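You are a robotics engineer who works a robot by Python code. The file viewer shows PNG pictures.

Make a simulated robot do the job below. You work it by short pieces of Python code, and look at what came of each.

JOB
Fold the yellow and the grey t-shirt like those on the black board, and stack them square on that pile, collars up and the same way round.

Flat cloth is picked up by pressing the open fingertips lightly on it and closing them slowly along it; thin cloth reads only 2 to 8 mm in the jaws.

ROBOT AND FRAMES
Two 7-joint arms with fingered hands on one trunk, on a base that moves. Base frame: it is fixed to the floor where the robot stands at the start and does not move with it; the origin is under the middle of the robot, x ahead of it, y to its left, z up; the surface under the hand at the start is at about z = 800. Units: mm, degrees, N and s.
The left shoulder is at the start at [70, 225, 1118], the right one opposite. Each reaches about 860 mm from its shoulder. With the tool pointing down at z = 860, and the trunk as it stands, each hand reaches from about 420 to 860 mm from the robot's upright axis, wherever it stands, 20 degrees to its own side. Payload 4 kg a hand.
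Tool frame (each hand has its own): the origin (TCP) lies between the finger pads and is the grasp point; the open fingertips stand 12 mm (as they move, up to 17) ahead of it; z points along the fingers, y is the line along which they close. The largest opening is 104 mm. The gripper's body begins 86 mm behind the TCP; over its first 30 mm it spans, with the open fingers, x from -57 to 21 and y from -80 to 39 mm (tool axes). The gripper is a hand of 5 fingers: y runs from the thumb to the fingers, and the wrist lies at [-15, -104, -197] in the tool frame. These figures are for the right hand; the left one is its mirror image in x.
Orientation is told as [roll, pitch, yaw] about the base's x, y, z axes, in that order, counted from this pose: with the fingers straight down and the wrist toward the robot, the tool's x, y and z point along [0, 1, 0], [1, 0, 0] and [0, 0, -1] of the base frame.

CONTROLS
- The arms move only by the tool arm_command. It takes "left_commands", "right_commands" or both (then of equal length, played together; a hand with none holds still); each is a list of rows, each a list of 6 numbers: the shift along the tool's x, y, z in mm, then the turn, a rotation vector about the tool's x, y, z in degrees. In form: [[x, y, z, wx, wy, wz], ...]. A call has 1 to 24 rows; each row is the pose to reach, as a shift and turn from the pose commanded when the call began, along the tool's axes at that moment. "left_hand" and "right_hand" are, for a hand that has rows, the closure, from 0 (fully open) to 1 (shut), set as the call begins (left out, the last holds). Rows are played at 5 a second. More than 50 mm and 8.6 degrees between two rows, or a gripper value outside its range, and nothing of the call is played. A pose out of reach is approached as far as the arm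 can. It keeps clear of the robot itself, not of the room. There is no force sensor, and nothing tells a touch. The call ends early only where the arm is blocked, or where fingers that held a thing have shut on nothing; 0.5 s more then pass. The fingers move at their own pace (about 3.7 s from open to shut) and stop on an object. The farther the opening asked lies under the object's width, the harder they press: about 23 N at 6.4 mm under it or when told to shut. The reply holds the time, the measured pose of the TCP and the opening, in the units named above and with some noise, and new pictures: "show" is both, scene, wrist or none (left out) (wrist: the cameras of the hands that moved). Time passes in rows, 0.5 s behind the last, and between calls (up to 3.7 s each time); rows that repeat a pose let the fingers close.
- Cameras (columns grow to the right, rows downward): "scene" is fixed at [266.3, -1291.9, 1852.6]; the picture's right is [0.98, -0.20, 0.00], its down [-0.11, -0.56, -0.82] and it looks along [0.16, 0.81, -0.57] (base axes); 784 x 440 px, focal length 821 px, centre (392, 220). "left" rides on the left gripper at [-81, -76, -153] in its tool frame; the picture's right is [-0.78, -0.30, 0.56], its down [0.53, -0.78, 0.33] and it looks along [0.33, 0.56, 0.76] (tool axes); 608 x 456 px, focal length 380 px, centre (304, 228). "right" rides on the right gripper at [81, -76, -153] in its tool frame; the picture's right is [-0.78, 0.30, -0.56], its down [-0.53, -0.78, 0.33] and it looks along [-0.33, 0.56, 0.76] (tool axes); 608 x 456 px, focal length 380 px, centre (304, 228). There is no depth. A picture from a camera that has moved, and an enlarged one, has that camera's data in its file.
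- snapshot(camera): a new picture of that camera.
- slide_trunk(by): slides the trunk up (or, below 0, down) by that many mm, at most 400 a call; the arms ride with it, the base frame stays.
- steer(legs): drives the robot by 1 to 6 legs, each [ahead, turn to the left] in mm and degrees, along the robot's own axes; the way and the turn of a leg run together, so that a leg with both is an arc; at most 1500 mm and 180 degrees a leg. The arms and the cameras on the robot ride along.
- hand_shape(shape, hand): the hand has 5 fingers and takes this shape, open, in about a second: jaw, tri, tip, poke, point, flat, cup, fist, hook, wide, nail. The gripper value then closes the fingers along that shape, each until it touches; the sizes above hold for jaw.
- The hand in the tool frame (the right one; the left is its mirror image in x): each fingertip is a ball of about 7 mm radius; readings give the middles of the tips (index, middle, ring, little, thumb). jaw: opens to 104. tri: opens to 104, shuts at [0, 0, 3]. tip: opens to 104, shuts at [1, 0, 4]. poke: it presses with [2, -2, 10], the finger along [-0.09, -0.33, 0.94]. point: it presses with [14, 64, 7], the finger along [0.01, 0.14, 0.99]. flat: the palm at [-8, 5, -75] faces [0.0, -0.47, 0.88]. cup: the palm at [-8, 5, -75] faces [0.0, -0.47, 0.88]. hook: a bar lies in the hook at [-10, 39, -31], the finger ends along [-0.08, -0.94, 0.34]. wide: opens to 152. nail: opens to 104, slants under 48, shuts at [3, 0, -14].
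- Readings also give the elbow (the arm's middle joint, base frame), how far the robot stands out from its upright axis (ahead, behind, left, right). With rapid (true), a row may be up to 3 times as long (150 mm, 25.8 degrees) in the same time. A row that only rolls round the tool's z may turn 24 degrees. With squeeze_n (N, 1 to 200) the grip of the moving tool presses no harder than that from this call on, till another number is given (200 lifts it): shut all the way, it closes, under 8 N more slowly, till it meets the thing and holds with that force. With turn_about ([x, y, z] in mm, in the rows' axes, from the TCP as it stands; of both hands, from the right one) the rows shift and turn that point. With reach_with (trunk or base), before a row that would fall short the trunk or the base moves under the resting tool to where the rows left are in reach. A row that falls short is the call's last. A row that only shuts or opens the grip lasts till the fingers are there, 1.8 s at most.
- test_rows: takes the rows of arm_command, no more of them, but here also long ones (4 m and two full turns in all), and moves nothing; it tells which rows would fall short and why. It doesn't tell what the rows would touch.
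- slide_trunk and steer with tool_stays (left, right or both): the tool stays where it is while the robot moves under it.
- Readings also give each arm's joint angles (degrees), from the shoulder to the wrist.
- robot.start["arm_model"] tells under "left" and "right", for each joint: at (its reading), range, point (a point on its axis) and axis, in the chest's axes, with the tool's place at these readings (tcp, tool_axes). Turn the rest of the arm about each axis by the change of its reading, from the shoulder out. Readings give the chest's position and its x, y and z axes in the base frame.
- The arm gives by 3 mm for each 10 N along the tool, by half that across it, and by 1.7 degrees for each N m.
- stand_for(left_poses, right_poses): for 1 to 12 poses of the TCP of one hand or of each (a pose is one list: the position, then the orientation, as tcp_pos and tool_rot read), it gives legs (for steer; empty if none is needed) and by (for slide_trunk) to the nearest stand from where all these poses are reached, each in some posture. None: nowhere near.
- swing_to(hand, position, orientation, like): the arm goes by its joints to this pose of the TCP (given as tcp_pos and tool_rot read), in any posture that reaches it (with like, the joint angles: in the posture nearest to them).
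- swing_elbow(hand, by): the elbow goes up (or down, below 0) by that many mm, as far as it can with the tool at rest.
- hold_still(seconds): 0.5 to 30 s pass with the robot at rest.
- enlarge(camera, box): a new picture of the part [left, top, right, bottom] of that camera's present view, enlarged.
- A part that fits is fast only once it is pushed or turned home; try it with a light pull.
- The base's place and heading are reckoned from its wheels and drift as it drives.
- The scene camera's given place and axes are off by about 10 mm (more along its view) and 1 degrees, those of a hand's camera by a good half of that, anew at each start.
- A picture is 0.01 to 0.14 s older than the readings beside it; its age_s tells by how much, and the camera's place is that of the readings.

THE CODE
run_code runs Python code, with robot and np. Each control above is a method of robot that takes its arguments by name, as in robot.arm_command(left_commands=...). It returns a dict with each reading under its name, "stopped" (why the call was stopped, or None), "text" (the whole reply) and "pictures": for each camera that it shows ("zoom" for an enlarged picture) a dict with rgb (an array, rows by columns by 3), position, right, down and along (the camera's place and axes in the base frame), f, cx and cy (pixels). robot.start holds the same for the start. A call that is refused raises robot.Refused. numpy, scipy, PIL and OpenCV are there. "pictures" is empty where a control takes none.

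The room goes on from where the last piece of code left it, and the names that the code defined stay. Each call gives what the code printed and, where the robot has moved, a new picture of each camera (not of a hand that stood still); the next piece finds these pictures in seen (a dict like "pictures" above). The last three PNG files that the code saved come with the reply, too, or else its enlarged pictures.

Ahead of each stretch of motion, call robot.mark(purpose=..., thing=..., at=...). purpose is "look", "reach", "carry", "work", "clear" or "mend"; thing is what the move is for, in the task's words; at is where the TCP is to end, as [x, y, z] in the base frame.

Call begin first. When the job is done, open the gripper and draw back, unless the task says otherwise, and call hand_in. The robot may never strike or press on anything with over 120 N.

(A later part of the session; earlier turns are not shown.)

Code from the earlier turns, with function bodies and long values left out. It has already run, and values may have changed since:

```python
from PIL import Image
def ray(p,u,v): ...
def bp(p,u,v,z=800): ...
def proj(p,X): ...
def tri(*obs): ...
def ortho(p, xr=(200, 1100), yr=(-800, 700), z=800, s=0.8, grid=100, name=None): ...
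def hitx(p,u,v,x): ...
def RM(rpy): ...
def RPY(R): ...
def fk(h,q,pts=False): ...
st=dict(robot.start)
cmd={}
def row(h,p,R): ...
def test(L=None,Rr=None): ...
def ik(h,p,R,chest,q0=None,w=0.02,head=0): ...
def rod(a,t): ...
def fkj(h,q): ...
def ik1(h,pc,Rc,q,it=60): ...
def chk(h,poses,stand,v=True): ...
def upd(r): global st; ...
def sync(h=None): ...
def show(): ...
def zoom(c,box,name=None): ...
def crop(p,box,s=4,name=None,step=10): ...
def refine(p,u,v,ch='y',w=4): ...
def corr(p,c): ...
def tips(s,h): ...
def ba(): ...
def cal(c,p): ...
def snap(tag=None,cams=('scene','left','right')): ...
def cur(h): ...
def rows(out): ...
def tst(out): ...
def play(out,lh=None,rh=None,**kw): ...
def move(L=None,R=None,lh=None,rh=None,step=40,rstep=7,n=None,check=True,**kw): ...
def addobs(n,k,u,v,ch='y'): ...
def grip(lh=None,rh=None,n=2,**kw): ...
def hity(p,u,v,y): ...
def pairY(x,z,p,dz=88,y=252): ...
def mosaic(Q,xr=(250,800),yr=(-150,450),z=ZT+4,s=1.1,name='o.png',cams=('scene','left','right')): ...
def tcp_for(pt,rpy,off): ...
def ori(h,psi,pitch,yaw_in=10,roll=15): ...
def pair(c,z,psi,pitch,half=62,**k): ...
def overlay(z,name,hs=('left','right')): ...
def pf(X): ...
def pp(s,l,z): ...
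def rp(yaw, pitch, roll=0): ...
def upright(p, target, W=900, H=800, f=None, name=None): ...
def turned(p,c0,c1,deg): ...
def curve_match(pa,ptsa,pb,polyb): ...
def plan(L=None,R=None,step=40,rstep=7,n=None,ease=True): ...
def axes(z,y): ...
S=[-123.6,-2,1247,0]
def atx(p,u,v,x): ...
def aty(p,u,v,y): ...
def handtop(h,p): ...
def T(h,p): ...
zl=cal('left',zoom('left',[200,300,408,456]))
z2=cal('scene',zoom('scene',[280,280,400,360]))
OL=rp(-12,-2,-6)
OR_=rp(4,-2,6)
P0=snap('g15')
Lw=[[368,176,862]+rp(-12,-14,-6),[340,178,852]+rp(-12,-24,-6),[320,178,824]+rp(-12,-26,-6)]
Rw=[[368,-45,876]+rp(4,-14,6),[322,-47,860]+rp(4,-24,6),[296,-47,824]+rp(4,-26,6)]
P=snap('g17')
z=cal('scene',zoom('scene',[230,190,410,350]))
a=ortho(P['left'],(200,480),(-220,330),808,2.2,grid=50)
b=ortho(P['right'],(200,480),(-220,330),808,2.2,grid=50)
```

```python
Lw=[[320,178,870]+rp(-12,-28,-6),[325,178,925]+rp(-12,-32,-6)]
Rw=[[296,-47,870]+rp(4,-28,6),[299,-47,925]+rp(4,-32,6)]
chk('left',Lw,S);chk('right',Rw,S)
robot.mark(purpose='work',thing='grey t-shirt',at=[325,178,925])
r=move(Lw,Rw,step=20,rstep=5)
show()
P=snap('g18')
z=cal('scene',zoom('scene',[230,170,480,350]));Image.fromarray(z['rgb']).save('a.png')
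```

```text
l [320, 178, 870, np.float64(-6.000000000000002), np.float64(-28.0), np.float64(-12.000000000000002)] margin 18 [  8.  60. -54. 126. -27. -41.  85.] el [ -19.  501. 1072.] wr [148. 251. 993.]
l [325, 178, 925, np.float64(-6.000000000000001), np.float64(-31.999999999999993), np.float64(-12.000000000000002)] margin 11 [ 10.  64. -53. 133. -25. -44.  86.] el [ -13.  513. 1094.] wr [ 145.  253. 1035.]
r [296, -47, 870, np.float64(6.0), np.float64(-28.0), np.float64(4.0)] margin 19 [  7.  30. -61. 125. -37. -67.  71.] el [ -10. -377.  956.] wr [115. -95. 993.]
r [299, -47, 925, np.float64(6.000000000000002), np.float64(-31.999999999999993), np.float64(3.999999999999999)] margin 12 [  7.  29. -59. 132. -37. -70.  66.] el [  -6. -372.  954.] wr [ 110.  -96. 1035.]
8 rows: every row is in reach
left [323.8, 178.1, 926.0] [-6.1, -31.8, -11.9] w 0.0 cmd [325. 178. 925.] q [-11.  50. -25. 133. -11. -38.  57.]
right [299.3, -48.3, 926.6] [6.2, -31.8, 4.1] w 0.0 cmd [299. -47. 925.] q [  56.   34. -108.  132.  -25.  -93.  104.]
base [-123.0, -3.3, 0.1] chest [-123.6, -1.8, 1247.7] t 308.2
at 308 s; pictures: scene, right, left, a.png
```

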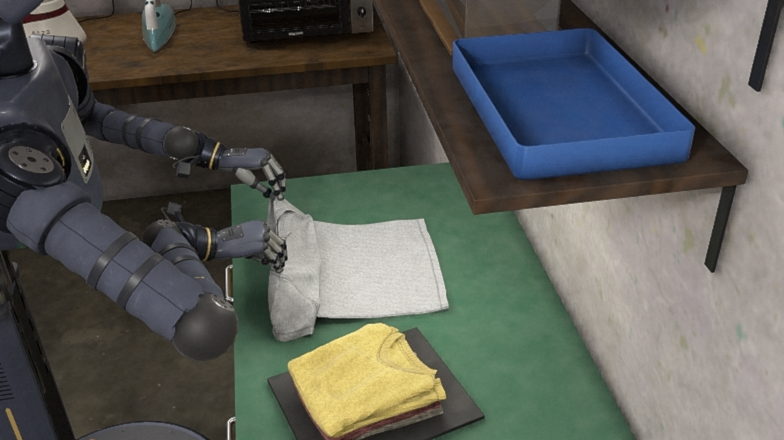

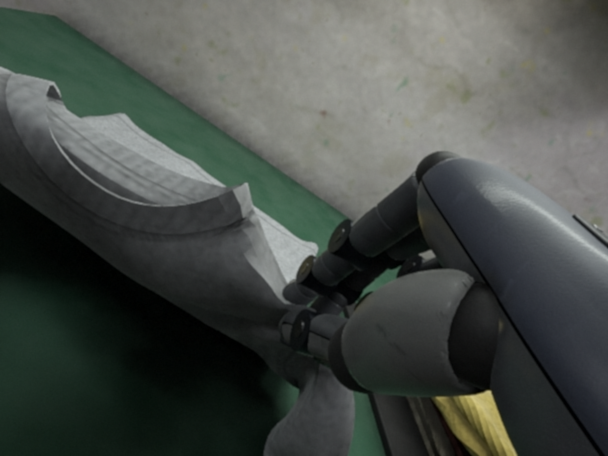

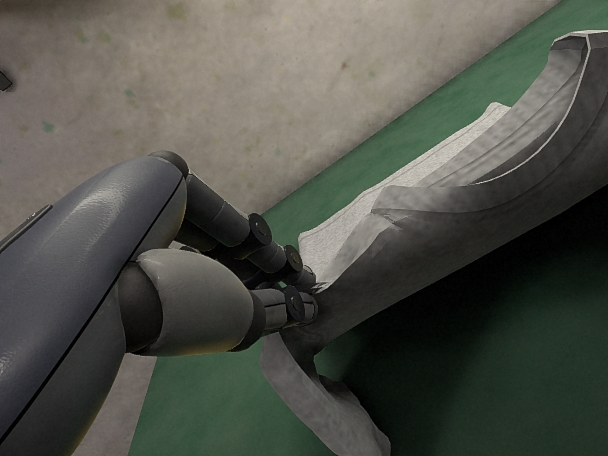

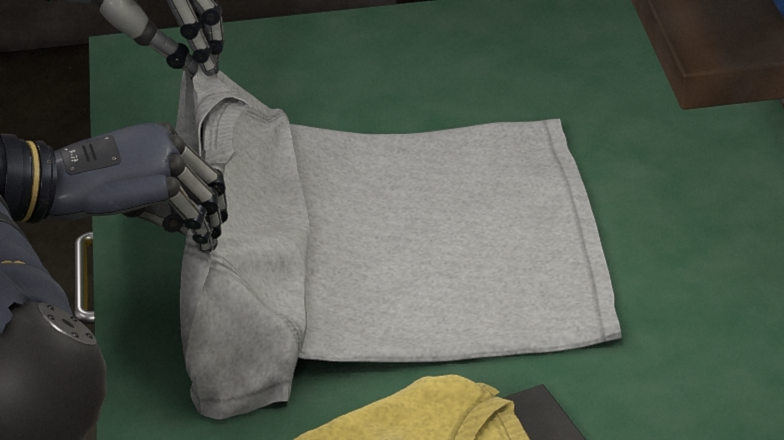

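```python
z=cal('scene',zoom('scene',[255,190,345,345]));Image.fromarray(z['rgb']).save('a.png')
def gam(im,g=0.55): return np.clip(255*(im/255.)**g,0,255).astype(np.uint8)
zl=cal('left',zoom('left',[220,276,460,456]));zr=cal('right',zoom('right',[170,276,410,456]))
Image.fromarray(gam(np.hstack([zl['rgb'],zr['rgb']]))).save('b.png')
for uv in[(385,450),(320,456),(322,378),(262,360),(315,356)]:
    print(uv,[bp(P['left'],*uv,zz).round(0) for zz in(805,835,865)])
for uv in[(268,450),(350,450),(300,388)]:
    print(uv,[bp(P['right'],*uv,zz).round(0) for zz in(805,835,865)])
z=cal('scene',zoom('scene',[290,215,350,330]));Image.fromarray(z['rgb']).save('c.png')
```

```text
(385, 450) [array([317., 194., 805.]), array([295., 187., 835.]), array([273., 179., 865.])]
(320, 456) [array([339., 237., 805.]), array([314., 223., 835.]), array([289., 210., 865.])]
(322, 378) [array([397., 219., 805.]), array([364., 208., 835.]), array([331., 197., 865.])]
(262, 360) [array([464., 272., 805.]), array([422., 254., 835.]), array([380., 236., 865.])]
(315, 356) [array([424., 219., 805.]), array([387., 208., 835.]), array([351., 197., 865.])]
(268, 450) [array([ 320., -101.,  805.]), array([297., -86., 835.]), array([275., -72., 865.])]
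(350, 450) [array([ 351., -170.,  805.]), array([ 324., -146.,  835.]), array([ 297., -121.,  865.])]
(300, 388) [array([ 382., -121.,  805.]), array([ 351., -103.,  835.]), array([319., -86., 865.])]
at 309 s; pictures: a.png, b.png, c.png
```

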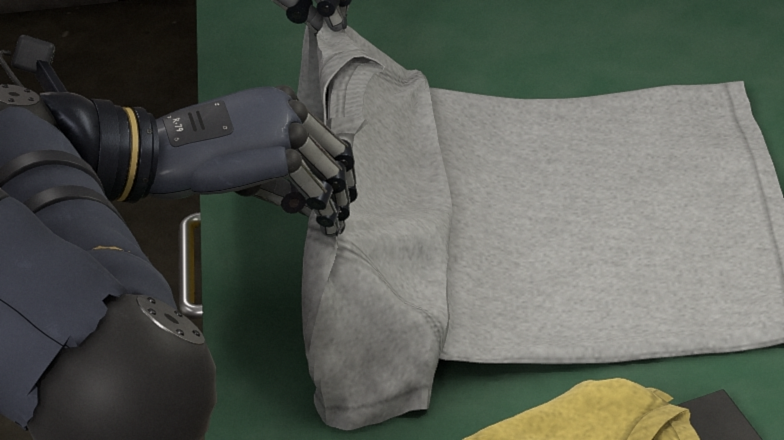

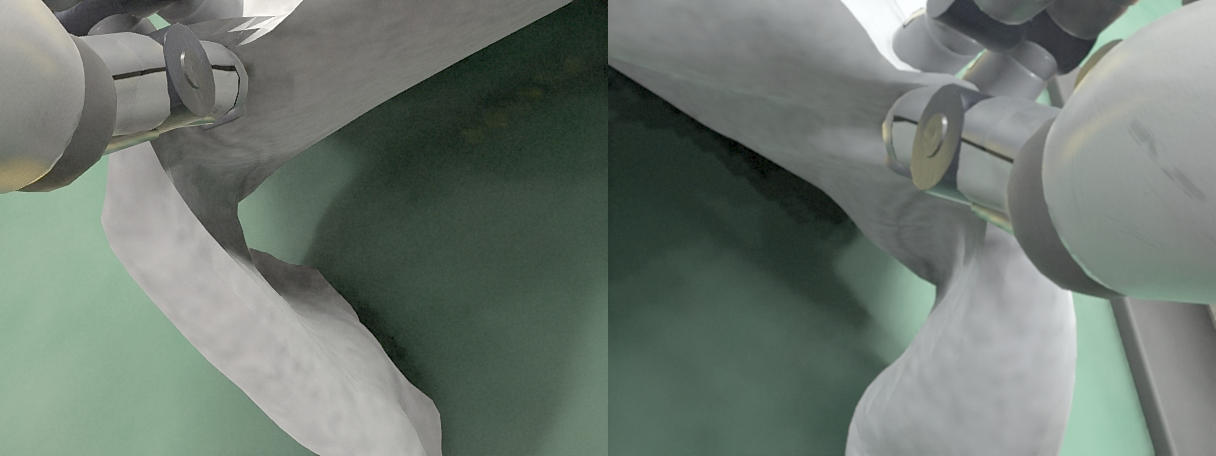

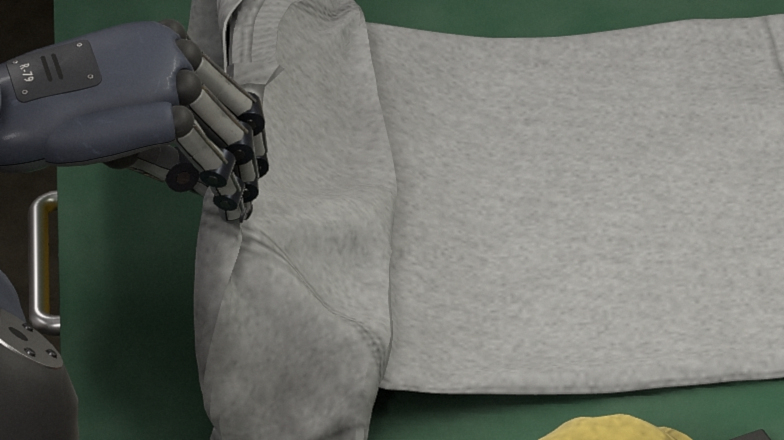

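```python
Lw=[[312,180,875]+rp(-14,-26,-6),[298,182,835]+rp(-16,-20,-6),[294,183,820]+rp(-16,-14,-6)]
Rw=[[286,-47,875]+rp(8,-26,6),[270,-47,835]+rp(12,-20,6),[266,-47,820]+rp(14,-14,6)]
chk('left',Lw,S);chk('right',Rw,S)
robot.mark(purpose='work',thing='grey t-shirt',at=[294,183,820])
r=move(Lw,Rw,step=20,rstep=5)
robot.mark(purpose='clear',thing='grey t-shirt',at=[262,186,860])
if r: r=move([[290,183,819]+rp(-16,-6,-6),[268,186,818]+rp(-16,0,-6),[258,188,830]+rp(-16,0,-6),[275,190,890]+rp(-16,-4,-6)],
       [[262,-47,819]+rp(16,-6,6),[242,-50,818]+rp(18,0,6),[232,-52,830]+rp(18,0,6),[262,-55,890]+rp(18,-4,6)],lh=0.78,rh=0.78,step=11,rstep=3)
show()
P=snap('g19')
z=cal('scene',zoom('scene',[220,180,480,360]));Image.fromarray(z['rgb']).save('a.png')
ortho(z,(180,720),(-260,360),805,1.8,grid=50,name='b.png');
```

```text
l [312, 180, 875, np.float64(-6.000000000000001), np.float64(-26.0), np.float64(-14.000000000000005)] margin 16 [  9.  63. -55. 128. -22. -40.  83.] el [ -17.  509. 1086.] wr [ 147.  258. 1004.]
l [298, 182, 835, np.float64(-6.000000000000002), np.float64(-19.99999999999999), np.float64(-16.0)] margin 20 [  9.  62. -57. 124. -17. -37.  79.] el [ -15.  506. 1081.] wr [149. 262. 982.]
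l [294, 183, 820, np.float64(-6.000000000000001), np.float64(-13.999999999999995), np.float64(-16.0)] margin 21 [ 14.  61. -60. 123.  -6. -40.  72.] el [  -3.  504. 1080.] wr [161. 258. 983.]
r [286, -47, 875, np.float64(6.0), np.float64(-26.0), np.float64(8.000000000000002)] margin 16 [  9.  33. -63. 128. -31. -66.  70.] el [  -1. -393.  966.] wr [ 114. -107. 1004.]
r [270, -47, 835, np.float64(6.000000000000001), np.float64(-19.99999999999999), np.float64(12.000000000000002)] margin 20 [ 10.  36. -65. 124. -25. -62.  70.] el [   3. -405.  974.] wr [ 116. -116.  982.]
r [266, -47, 820, np.float64(6.0), np.float64(-13.999999999999995), np.float64(14.0)] margin 21 [ 14.  36. -66. 123. -16. -63.  67.] el [  19. -407.  980.] wr [ 131. -117.  984.]
9 rows: every row is in reach
15 rows: every row is in reach
left [274.2, 190.6, 891.0] [-5.9, -3.8, -15.9] w 22.8 cmd [275. 190. 890.] q [  8.  61. -38. 135.  25. -58.  49.]
right [262.0, -56.0, 891.4] [6.2, -3.9, 18.1] w 23.8 cmd [262. -55. 890.] q [  70.   41. -109.  133.   14.  -70.   94.]
base [-123.0, -3.3, 0.1] chest [-123.5, -2.0, 1247.6] t 314.6
at 315 s; pictures: scene, right, left, a.png, b.png
```

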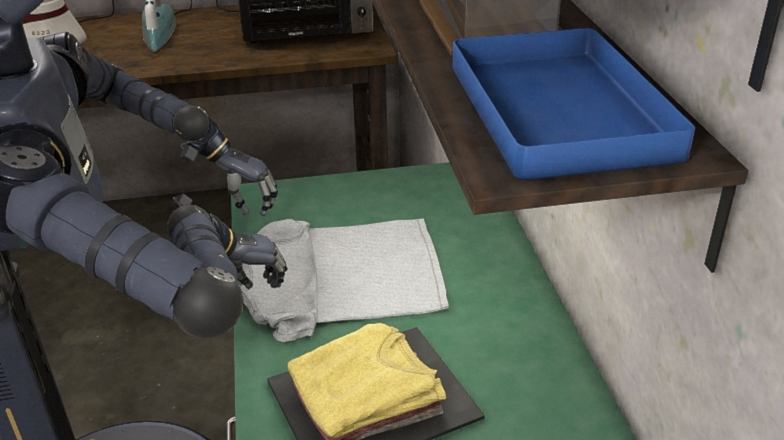

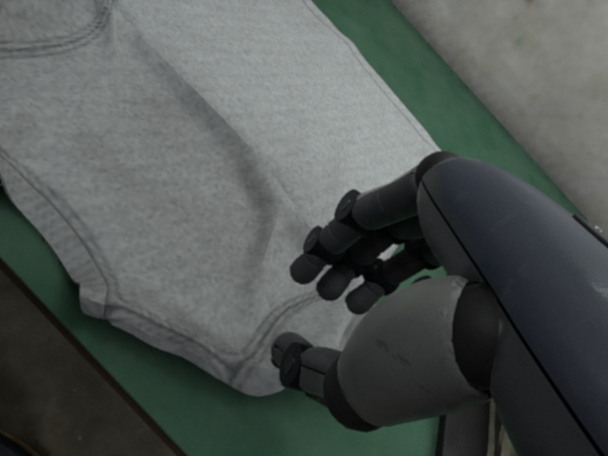

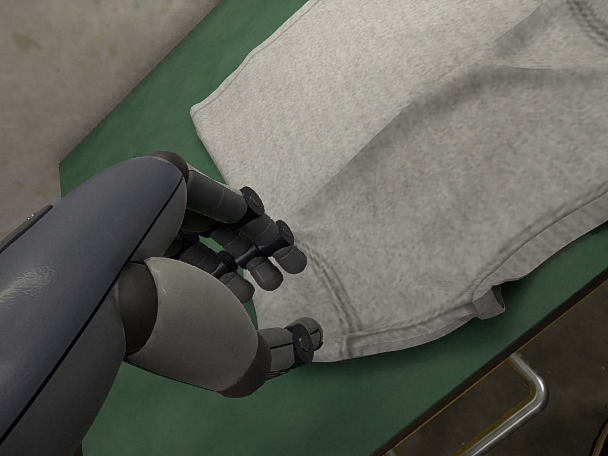

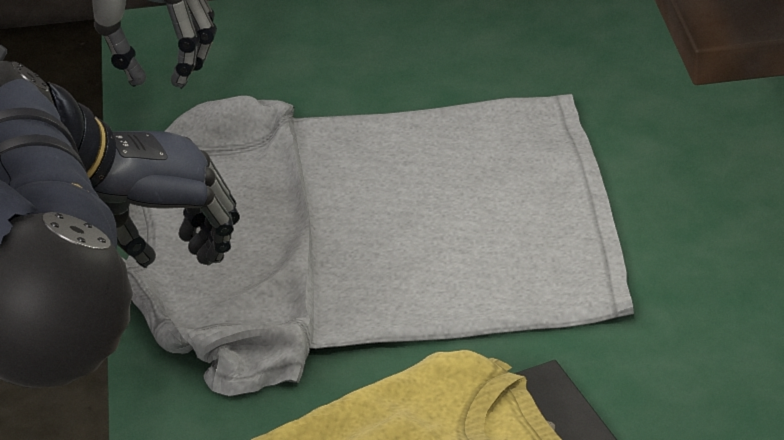

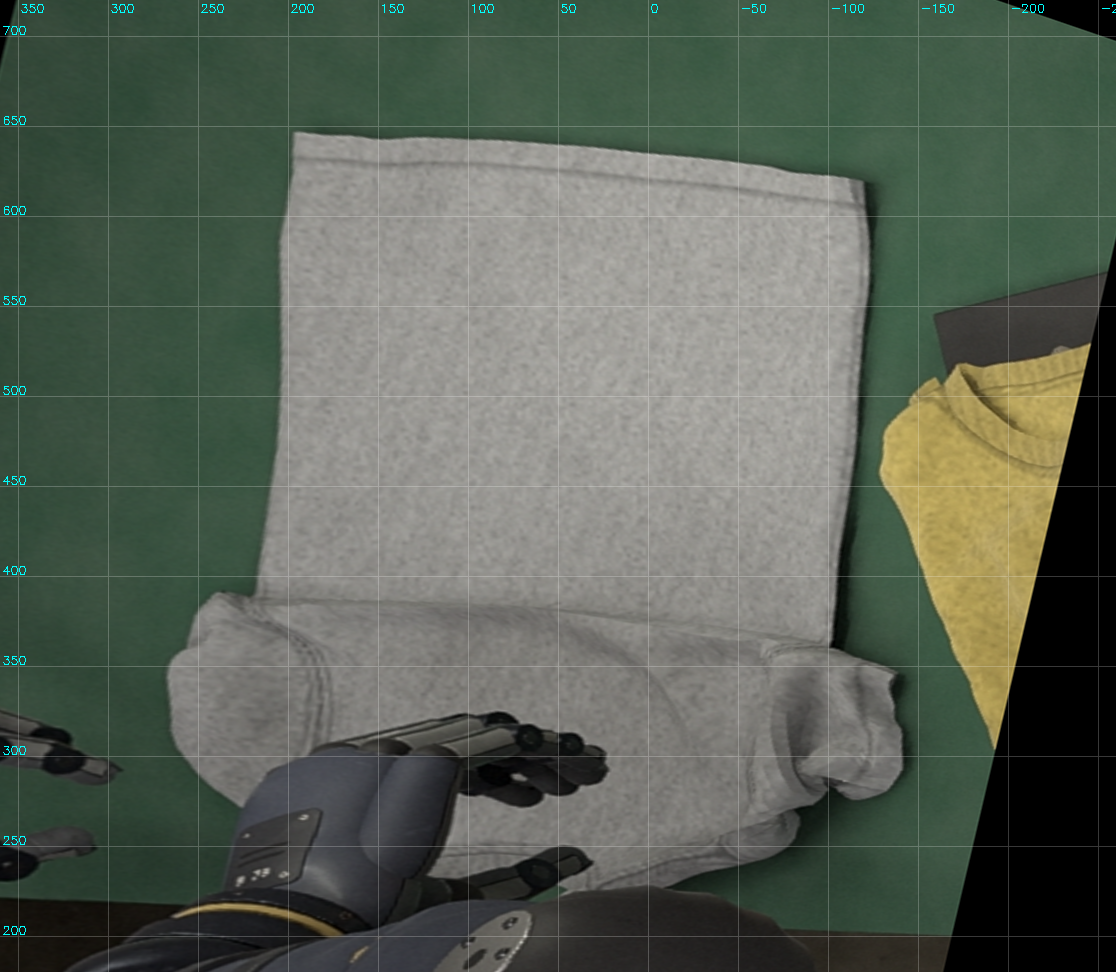

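```python
stands=[(-123,1247),(-123,1180),(-123,1130),(-100,1130)]
T('left',[545,45,812]+rp(-60,-1));T('left',[635,45,812]+rp(-60,-1));T('left',[635,45,812]+rp(-45,-1));T('left',[600,45,812]+rp(-60,-1));T('left',[560,45,812]+rp(-75,-1))
T('right',[290,55,809]+rp(80,-1));T('right',[290,55,860]+rp(80,-1))
for x in(665,695):
  T('left',[x-15,200,811]+rp(-45,-10));T('left',[x-15,50,820]+rp(-45,-10));T('right',[x-25,-110,811]+rp(45,-10));T('right',[x-25,40,820]+rp(45,-10))
T('right',[330,300,811]+rp(80,-5));T('right',[330,-20,820]+rp(80,-5));T('left',[310,-190,811]+rp(-80,-5));T('left',[310,130,820]+rp(-80,-5))
a=ortho(P['left'],(180,480),(-160,330),808,2.2,grid=50)
b=ortho(P['right'],(180,480),(-160,330),808,2.2,grid=50)
Image.fromarray(np.vstack([a,b])).save('b.png')
z=cal('scene',zoom('scene',[245,205,335,255]));Image.fromarray(z['rgb']).save('a.png')
z=cal('scene',zoom('scene',[245,300,335,350]));Image.fromarray(z['rgb']).save('c.png')
```

```text
left [545, 45, 812, 0, -1, -60] [34, 39, 41, 45]
left [635, 45, 812, 0, -1, -60] [-1273, -1166, -55, 7]
left [635, 45, 812, 0, -1, -45] [-1208, -16, 5, 31]
left [600, 45, 812, 0, -1, -60] [-131, 8, 27, 35]
left [560, 45, 812, 0, -1, -75] [-21, 28, 33, 38]
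right [290, 55, 809, 0, -1, 80] [46, 38, 34, 30]
right [290, 55, 860, 0, -1, 80] [40, 34, 31, 27]
left [650, 200, 811, 0, -10, -45] [-87, -13, 16, 37]
left [650, 50, 820, 0, -10, -45] [-1217, -6, 21, 34]
right [640, -110, 811, 0, -10, 45] [-34, 19, 32, 42]
right [640, 40, 820, 0, -10, 45] [-60, -72, 7, 25]
left [680, 200, 811, 0, -10, -45] [-1253, -1204, -99, -3]
left [680, 50, 820, 0, -10, -45] [-1286, -1289, -143, 5]
right [670, -110, 811, 0, -10, 45] [-1368, -46, -14, 26]
right [670, 40, 820, 0, -10, 45] [-118, -159, -122, -7]
right [330, 300, 811, 0, -5, 80] [3, 6, 8, 9]
right [330, -20, 820, 0, -5, 80] [47, 39, 35, 30]
left [310, -190, 811, 0, -5, -80] [26, 27, 28, 29]
left [310, 130, 820, 0, -5, -80] [41, 33, 29, 24]
at 315 s; pictures: b.png, a.png, c.png
```

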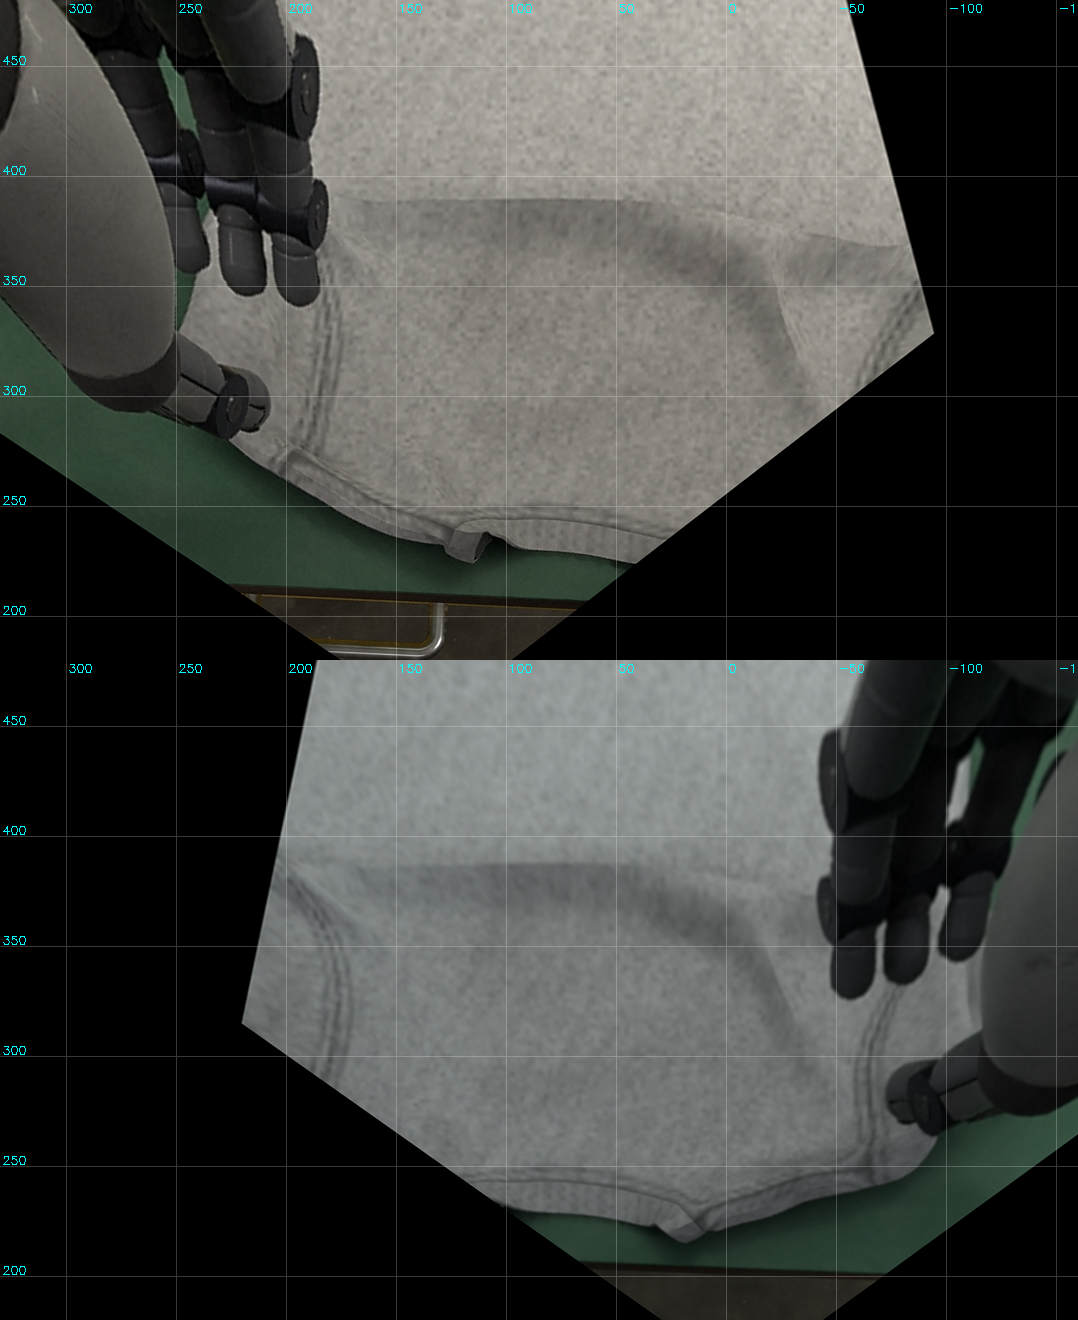

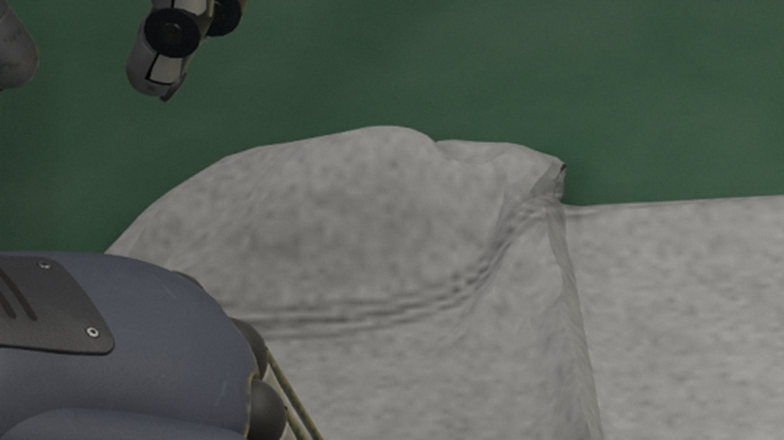

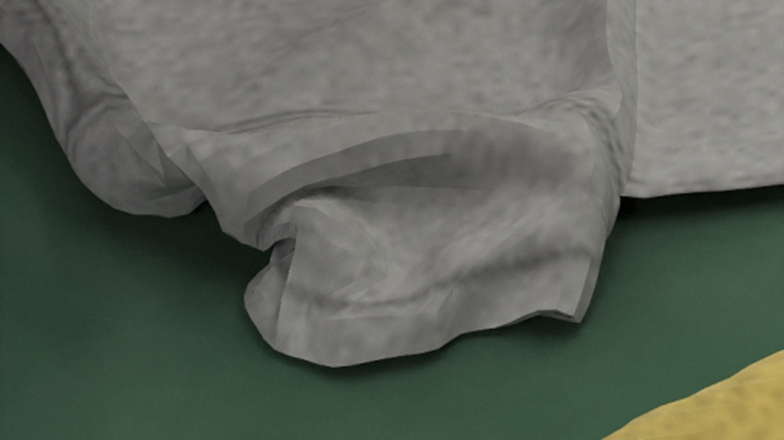

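```python
OP=rp(80,-1);OS=rp(-62,-1)
robot.mark(purpose='reach',thing='grey t-shirt',at=[460,50,812])
r=move([[390,160,890]+rp(-35,-2,-3),[455,60,865]+rp(-58,-1),[460,50,835]+OS],
       [[268,-30,890]+rp(42,-2,4),[282,45,865]+rp(74,-1),[285,55,835]+OP],lh=0.1,rh=0.1,step=24,rstep=6)
r=move([[460,50,812]+OS],[[285,55,808]+OP],n=4,check=False)
show();print(tips(st,'left').round(0),tips(st,'right').round(0))
robot.mark(purpose='work',thing='grey t-shirt',at=[520,46,812])
r=move([[520,45,812]+OS],None,step=9,check=False)
show()
P=snap('g20')
z=cal('scene',zoom('scene',[230,180,500,360]));Image.fromarray(z['rgb']).save('a.png')
ortho(z,(180,720),(-260,360),805,1.8,grid=50,name='b.png');
```

```text
14 rows: every row is in reach
left [458.8, 50.4, 813.4] [-0.1, -0.9, -61.9] w 94.4 cmd [460.  50. 812.] q [ 45.  23. -58.  73.  66. -53. -29.]
right [284.8, 54.0, 812.2] [-0.2, -1.0, 79.8] w 93.2 cmd [285.  55. 808.] q [  86.   13. -131.   99.   45.  -15.   40.]
base [-123.0, -3.3, 0.1] chest [-124.3, -2.1, 1248.0] t 319.3
[[479.  -0. 810.]
 [493.   9. 811.]
 [509.  15. 813.]
 [521.  24. 831.]
 [433.  98. 809.]] [[289. 107. 809.]
 [306. 105. 809.]
 [322. 102. 813.]
 [336.  99. 830.]
 [275.  -0. 810.]]
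left [518.2, 45.5, 813.6] [-0.2, -0.9, -61.9] w 92.1 cmd [520.  45. 812.] q [ 52.  14. -56.  53.  72. -53. -42.]
right [284.6, 54.6, 812.6] [-0.2, -0.9, 79.9] w 95.0 cmd [285.  55. 808.] q [  86.   13. -131.   99.   46.  -14.   40.]
base [-123.0, -3.3, 0.1] chest [-124.6, -2.1, 1247.9] t 321.6
at 322 s; pictures: scene, right, left, a.png, b.png
```

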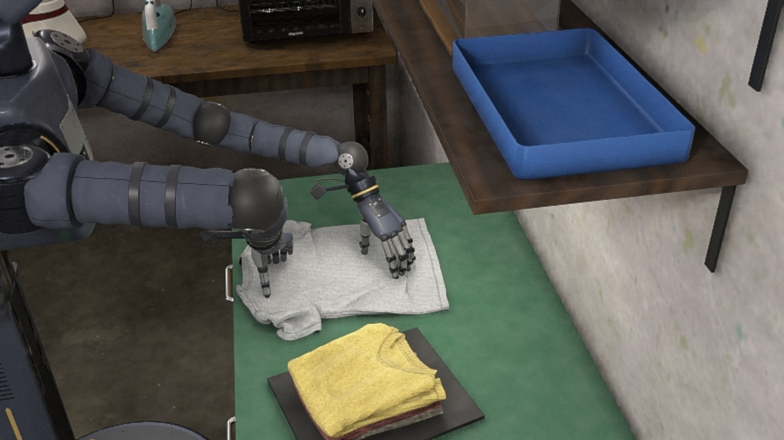

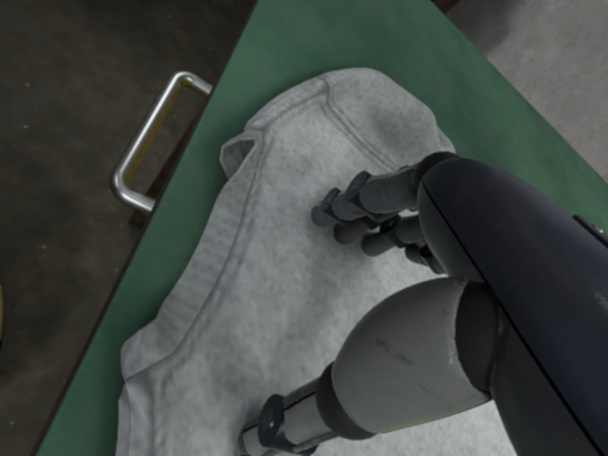

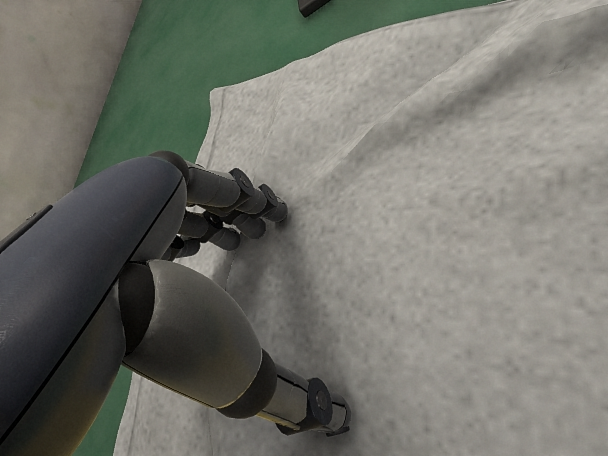

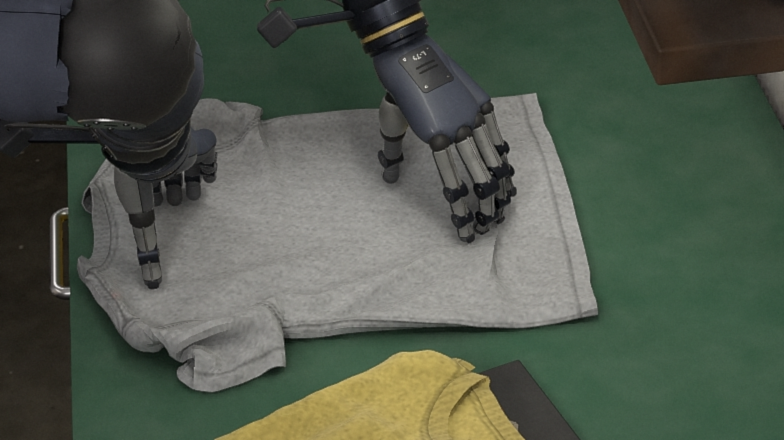

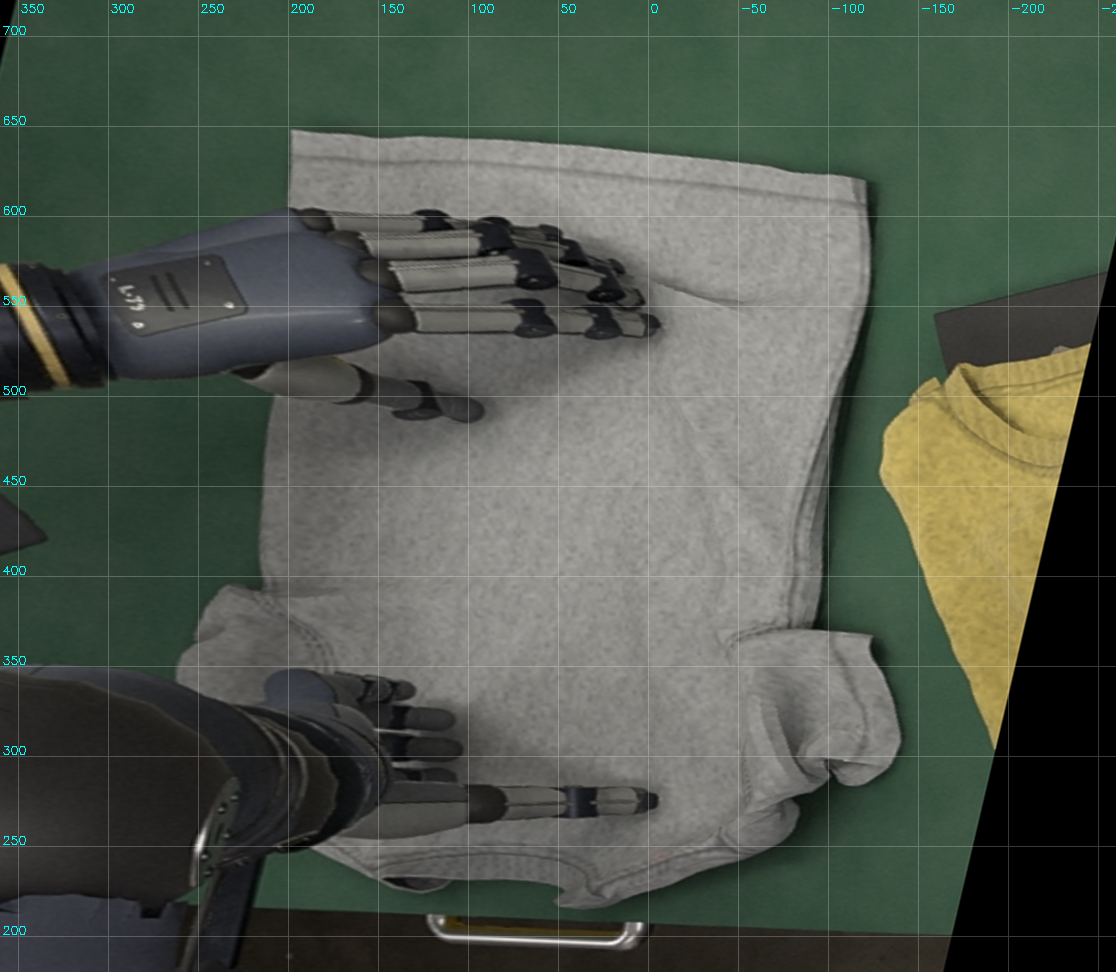

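```python
robot.mark(purpose='work',thing='grey t-shirt',at=[625,38,812])
keep={h:(cmd[h][0].copy(),cmd[h][1].copy()) for h in cmd}
r=upd(robot.slide_trunk(by=-115,tool_stays='both'));print(r['stopped']);show()
print(r['text'][:600])
```

```text
None
left [519.0, 45.7, 814.0] [-0.1, -0.9, -61.9] w 93.3 cmd [520.  45. 812.] q [ 59.  20. -55.  67.  71. -64. -29.]
right [284.6, 54.4, 812.7] [-0.2, -0.8, 79.8] w 93.0 cmd [285.  55. 808.] q [ 108.   11. -135.  111.   59.  -11.   44.]
base [-123.0, -3.3, 0.1] chest [-124.4, -2.0, 1133.4] t 323.9
clock: 323.9
left_tcp_pos: [519.0, 45.7, 814.0]
left_tool_rot: [-0.1, -0.9, -61.9]
left_width: 93.3
left_shape: jaw
left_fingertips: [[-6.3, 53.9, 4.1], [11.0, 54.1, 4.1], [27.7, 54.5, 1.5], [42.8, 52.9, -16.6], [0.1, -53.8, 3.4]]
left_joint angles: [59.0, 19.5, -55.3, 67.2, 71.4, -63.7, -28.6]
left_elbow: [224.0, 317.0, 980.0]
right_tcp_pos: [284.6, 54.4, 812.7]
right_tool_rot: [-0.2, -0.8, 79.8]
right_width: 93.0
right_shape: jaw
right_fingertips: [[5.7, 53.2, 4.1], [-10.9, 53.0, 3.3], [-28.2, 53.6, 0.0], [-42.8, 53.7, -16.5], [0.4, -54.6, 3.6]]
right_joint angles: [108.2, 11.4, -134.8, 110.
at 324 s; pictures: scene
```

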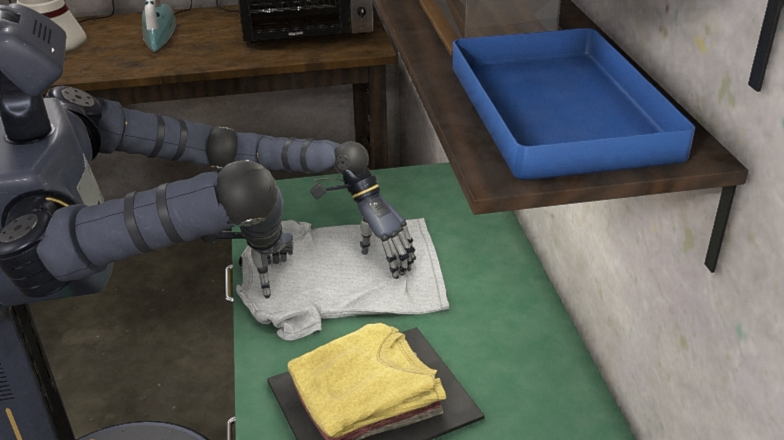

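```python
robot.mark(purpose='work',thing='grey t-shirt',at=[622,40,812])
r=move([[590,42,811.5]+rp(-58,-1),[622,40,811.5]+rp(-48,-1)],None,step=12)
show()
P=snap('g21')
z=cal('scene',zoom('scene',[230,180,500,360]));Image.fromarray(z['rgb']).save('a.png')
ortho(z,(180,720),(-260,360),805,1.8,grid=50,name='b.png');
```

```text
11 rows: every row is in reach
left [621.3, 40.0, 813.1] [-0.1, -0.9, -48.1] w 93.7 cmd [622.   40.  811.5] q [ 72.   0. -52.  23.  71. -55. -38.]
right [284.1, 54.3, 812.9] [-0.2, -0.8, 79.8] w 94.2 cmd [285.  55. 808.] q [ 108.   11. -135.  111.   59.  -11.   44.]
base [-123.0, -3.3, 0.1] chest [-124.8, -2.1, 1133.5] t 327.2
at 327 s; pictures: scene, left, a.png, b.png
```

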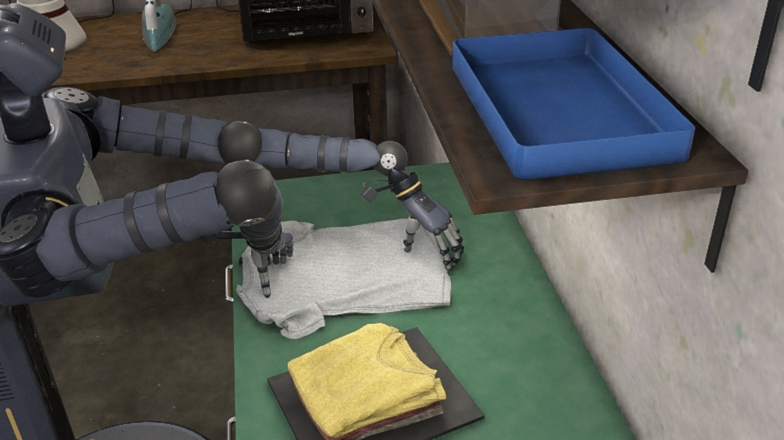

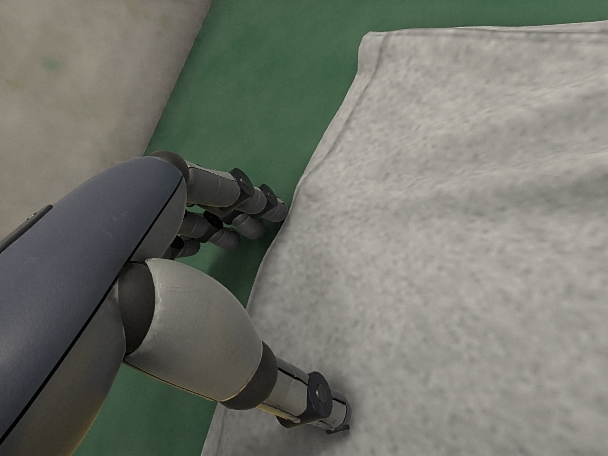

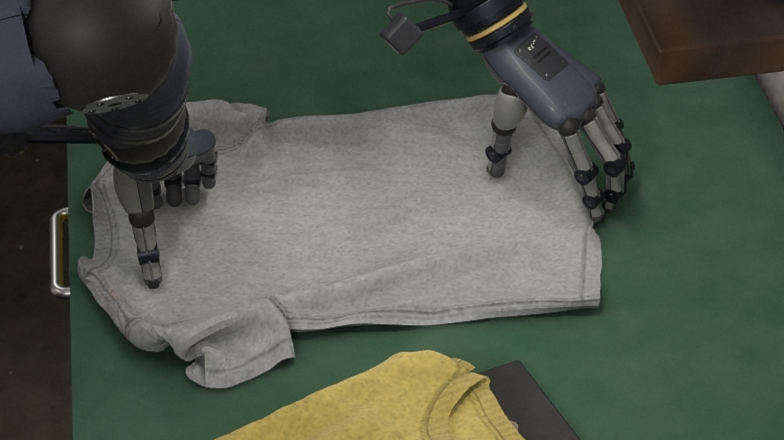

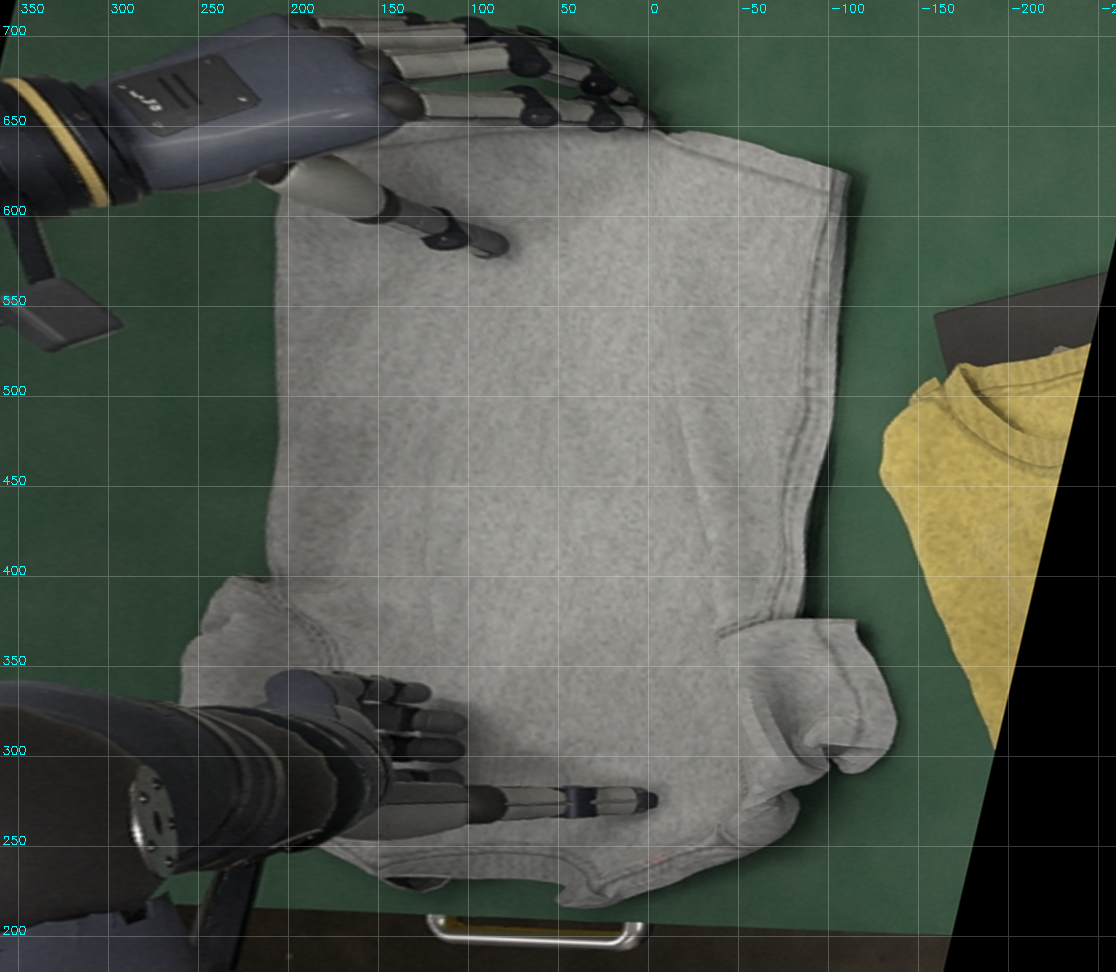

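```python
stands=[(-123,1133),(-123,1080),(-100,1133),(-75,1133)]
for yaw,pit,rol in((-90,0,15),(-80,0,15),(-70,0,15),(-80,0,25),(-70,0,8)):
    T('left',[632,185,811]+rp(yaw,pit,rol));T('left',[628,70,822]+rp(yaw,pit-12,rol))
for yaw,pit,rol in((90,0,-15),(80,0,-15),(70,0,-15),(80,0,-25)):
    T('right',[610,-95,811]+rp(yaw,pit,rol));T('right',[615,15,822]+rp(yaw,pit-12,rol))
for yaw in(70,85):
    T('right',[330,240,814]+rp(yaw,0));T('right',[330,45,826]+rp(yaw,-15))
    T('left',[310,-170,812]+rp(-yaw,0));T('left',[310,120,830]+rp(-yaw,-15))
for h,y in(('left',120),('right',5)):
    T(h,[250,y,835]+ori(h,0,-20));T(h,[250,y,835]+ori(h,0,-10,yaw_in=25))
```

```text
left [632, 185, 811, 15, 0, -90] [-87, -16, 5, 36]
left [628, 70, 822, 15, -12, -90] [-155, -10, 17, 37]
left [632, 185, 811, 15, 0, -80] [-4, 17, 32, 47]
left [628, 70, 822, 15, -12, -80] [18, 29, 36, 42]
left [632, 185, 811, 15, 0, -70] [27, 34, 43, 52]
left [628, 70, 822, 15, -12, -70] [36, 38, 41, 47]
left [632, 185, 811, 25, 0, -80] [37, 43, 50, 55]
left [628, 70, 822, 25, -12, -80] [38, 40, 43, 49]
left [632, 185, 811, 8, 0, -70] [-12, -2, 27, 44]
left [628, 70, 822, 8, -12, -70] [19, 29, 36, 42]
right [610, -95, 811, -15, 0, 90] [12, 25, 36, 43]
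right [615, 15, 822, -15, -12, 90] [-20, -3, 24, 31]
right [610, -95, 811, -15, 0, 80] [32, 37, 40, 46]
right [615, 15, 822, -15, -12, 80] [23, 27, 30, 36]
right [610, -95, 811, -15, 0, 70] [38, 40, 43, 48]
right [615, 15, 822, -15, -12, 70] [29, 32, 35, 39]
right [610, -95, 811, -25, 0, 80] [42, 44, 46, 51]
right [615, 15, 822, -25, -12, 80] [32, 34, 37, 41]
right [330, 240, 814, 0, 0, 70] [16, 17, 17, 17]
right [330, 45, 826, 0, -15, 70] [32, 29, 28, 23]
left [310, -170, 812, 0, 0, -70] [29, 29, 29, 29]
left [310, 120, 830, 0, -15, -70] [24, 21, 20, 15]
right [330, 240, 814, 0, 0, 85] [15, 16, 16, 17]
right [330, 45, 826, 0, -15, 85] [40, 37, 35, 30]
left [310, -170, 812, 0, 0, -85] [28, 29, 29, 30]
left [310, 120, 830, 0, -15, -85] [33, 29, 28, 23]
left [250, 120, 835, -11, -20, -11] [-32, -93, -60, -89]
left [250, 120, 835, -11, -9, -25] [1, -32, -27, -64]
right [250, 5, 835, 11, -20, 11] [5, -2, 3, 0]
right [250, 5, 835, 11, -9, 25] [7, 3, 4, 0]
at 327 s; pictures: none, as the robot has not moved
```

```python
S=[-124.5,-2,1133,0]
OF=rp(-76,0,18);ON=rp(80,0,0)
La=[[622,42,835]+rp(-50,-1,3),[626,150,872]+rp(-70,0,15),[628,176,860]+OF]
Ra=[[285,57,835]+OP,[318,190,872]+ON,[330,225,860]+ON]
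chk('left',La,S);chk('right',Ra,S)
Lp=[[630,182,812]+OF,[629,165,850]+rp(-76,-4,18),[627,125,868]+rp(-76,-10,18),[624,75,822]+rp(-76,-15,18)]
Rp=[[332,238,815]+ON,[331,205,880]+rp(80,2),[327,145,905]+rp(80,6),[321,50,826]+rp(80,10)]
chk('left',Lp,S);chk('right',Rp,S)
o=plan(La+Lp,Ra+Rp,step=30);tst(o)
print(robot.test_rows(**rows(plan(La+Lp[:1],Ra+Rp[:1],step=30)))['text'])
print(st['left_elbow'],st['right_elbow'])
```

```text
l [622, 42, 835, np.float64(2.999999999999998), np.float64(-0.9999999999999887), np.float64(-50.0)] margin 28 [ 73.   5. -62.  32.  76. -54. -34.] el [ 264.  233. 1047.] wr [ 556.  128. 1031.]
l [626, 150, 872, np.float64(14.999999999999996), np.float64(0.0), np.float64(-70.0)] margin 38 [ 74.  18. -58.  40.  84. -62. -63.] el [ 254.  309. 1053.] wr [ 556.  236. 1066.]
l [628, 176, 860, np.float64(18.000000000000007), np.float64(0.0), np.float64(-76.0)] margin 35 [ 72.  19. -56.  37.  86. -63. -76.] el [ 251.  316. 1047.] wr [ 557.  266. 1052.]
r [285, 57, 835, np.float64(0.0), np.float64(-1.0000000000000013), np.float64(80.0)] margin 32 [ 61.  26. -77. 112.  65. -61.   1.] el [ 215. -353.  990.] wr [ 281.  -52. 1030.]
r [318, 190, 872, np.float64(0.0), np.float64(0.0), np.float64(80.0)] margin 25 [ 72.   2. -80.  88.  69. -61.   4.] el [ 260. -219. 1033.] wr [ 315.   85. 1069.]
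r [330, 225, 860, np.float64(0.0), np.float64(0.0), np.float64(80.0)] margin 19 [ 71.  -4. -81.  79.  69. -59.   1.] el [ 257. -182. 1032.] wr [ 327.  120. 1057.]
l [630, 182, 812, np.float64(18.000000000000007), np.float64(0.0), np.float64(-76.0)] margin 27 [ 70.  16. -53.  29.  86. -60. -84.] el [ 251.  298. 1033.] wr [ 559.  272. 1004.]
l [629, 165, 850, np.float64(18.0), np.float64(-3.999999999999993), np.float64(-76.00000000000001)] margin 35 [ 70.  19. -53.  37.  88. -61. -78.] el [ 248.  313. 1036.] wr [ 555.  268. 1034.]
l [627, 125, 868, np.float64(18.0), np.float64(-10.000000000000002), np.float64(-76.0)] margin 40 [ 68.  18. -51.  42.  90. -59. -75.] el [ 246.  313. 1028.] wr [ 549.  246. 1039.]
l [624, 75, 822, np.float64(18.000000000000007), np.float64(-14.999999999999996), np.float64(-76.0)] margin 36 [ 63.  13. -49.  39.  92. -52. -79.] el [241. 284. 999.] wr [542. 210. 981.]
r [332, 238, 815, np.float64(0.0), np.float64(0.0), np.float64(80.0)] margin 16 [ 66.  -7. -82.  73.  66. -56.  -3.] el [ 243. -166. 1004.] wr [ 329.  133. 1012.]
r [331, 205, 880, np.float64(0.0), np.float64(1.99999999999999), np.float64(80.0)] margin 21 [ 75.  -2. -81.  82.  72. -62.   2.] el [ 264. -196. 1049.] wr [ 329.  106. 1081.]
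r [327, 145, 905, np.float64(0.0), np.float64(6.000000000000009), np.float64(80.0)] margin 29 [ 79.   6. -81.  91.  77. -67.   3.] el [ 270. -242. 1073.] wr [ 327.   60. 1112.]
r [321, 50, 826, np.float64(0.0), np.float64(10.000000000000002), np.float64(80.0)] margin 43 [ 68.  20. -81. 100.  71. -68.  -2.] el [ 241. -319. 1018.] wr [ 324.  -20. 1038.]
20 rows: every row is in reach
every row is in reach
left fingertips at the last pose, as now bent (base frame): [[638.0, 128.0, 807.0], [654.0, 132.0, 812.0], [669.0, 136.0, 821.0], [677.0, 139.0, 842.0], [617.0, 234.0, 810.0]]
right fingertips at the last pose, as now bent (base frame): [[334.0, 289.0, 812.0], [351.0, 287.0, 813.0], [366.0, 279.0, 817.0], [382.0, 278.0, 832.0], [323.0, 183.0, 814.0]]
[263.0, 210.0, 1041.0] [260.0, -278.0, 1222.0]
at 327 s; pictures: scene
```

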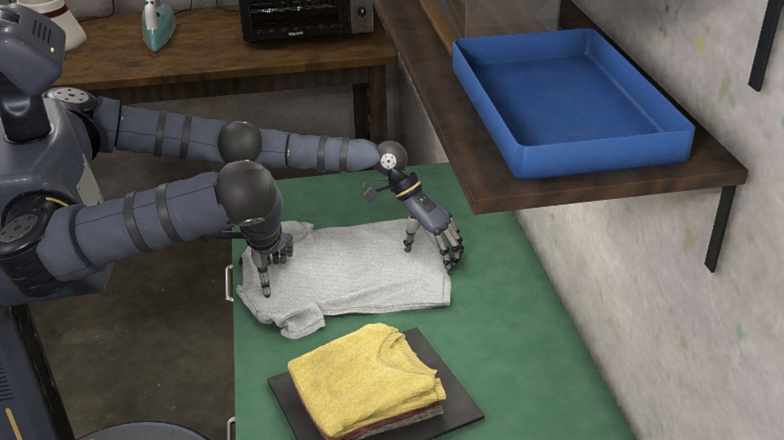

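```python
OF=rp(-76,-3,17)
La=[[621,44,836]+rp(-50,-1,3),[626,145,866]+rp(-70,-2,14),[628,174,852]+OF]
Ra=[[285,57,834]+OP,[314,165,858]+ON,[328,205,856]+ON]
robot.mark(purpose='reach',thing='grey t-shirt',at=[628,174,852])
r=move(La,Ra,lh=0.72,rh=0.66,step=22,rstep=5)
show();print(st['left_elbow'],st['right_elbow'])
P=snap('g22')
z=cal('scene',zoom('scene',[230,160,500,360]));Image.fromarray(z['rgb']).save('a.png')
a=ortho(P['right'],(200,440),(80,330),815,2.6,grid=50)
b=ortho(P['left'],(480,720),(30,280),805,2.6,grid=50)
Image.fromarray(np.hstack([a,b])).save('b.png')
ortho(z,(180,720),(-260,360),805,1.8,grid=50,name='c.png');
```

```text
11 rows: every row is in reach
STOPPED: stopped in row 6 (right hand): the held thing left the tool; the commanded pose is now the measured one
OFF ['left', 'right'] clock: 328.9
left_tcp_pos: [623.0, 88.2, 857.5]
left_tool_rot: [8.9, -1.5, -59.4]
left_width: 30.4
left_shape: jaw
left_fingertips: [[-5.4, 19.5, 4.4], [11.1, 20.8, 2.7], [28.1, 22.2, 1.1], [42.3, 24.4, -12.2], [0.2, -19.6, 1.6]]
left_joint angles: [70.7, 11.2, -52.8, 40.3, 72.0, -60.4, -45.7]
left_elbow: [259.0, 271.0, 1037.0]
right_tcp_pos: [295.3, 99.5, 853.3]
right_tool_rot: [0.0, -0.4, 80.3]
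right_width: 38.8
right_shape: jaw
right_fingertips: [[5.9, 25.2, 4.9], [-10.9, 26.6, 4.1], [-27.2, 26.0, 0.0], [-42.3, 27.6, -12.1], [0.4, -29.3, 2.8]]
right_joint angles: [112.1, 5.9, -129.7, 105.8, 89.7, -13.2, 20.2]
right_elbow: [256.0, -246.0, 1245.0]
left joints allow a turn about the tool's z of: [10.0, -120.0]
right joints allow a turn about the tool's z of: [0.0, 0.0]
trunk travel left (down, up): [-628.0, 312.0]
robot x, y, heading: [-123.0, -3.3, 0.1]
stands out: [810.0, 270.0, 350.0, 310.0]
chest position: [-123.7, -2.6, 1133.1]
chest axes: [[1.0, -0.0007, -0.0002], [0.0007, 1.0, 0.0006], [0.0002, -0.0006, 1.0]]
stopped in row 6 (right hand): the held thing left the tool; the commanded pose is now the measured one
left [623.0, 88.2, 857.5] [8.9, -1.5, -59.4] w 30.4 cmd [623.   88.2 857.5] q [ 71.  11. -53.  40.  72. -60. -46.]
right [295.3, 99.5, 853.3] [0.0, -0.4, 80.3] w 38.8 cmd [295.3  99.5 853.3] q [ 112.    6. -130.  106.   90.  -13.   20.]
base [-123.0, -3.3, 0.1] chest [-123.7, -2.6, 1133.1] t 328.9
[259.0, 271.0, 1037.0] [256.0, -246.0, 1245.0]
at 329 s; pictures: scene, right, left, a.png, b.png, c.png
```

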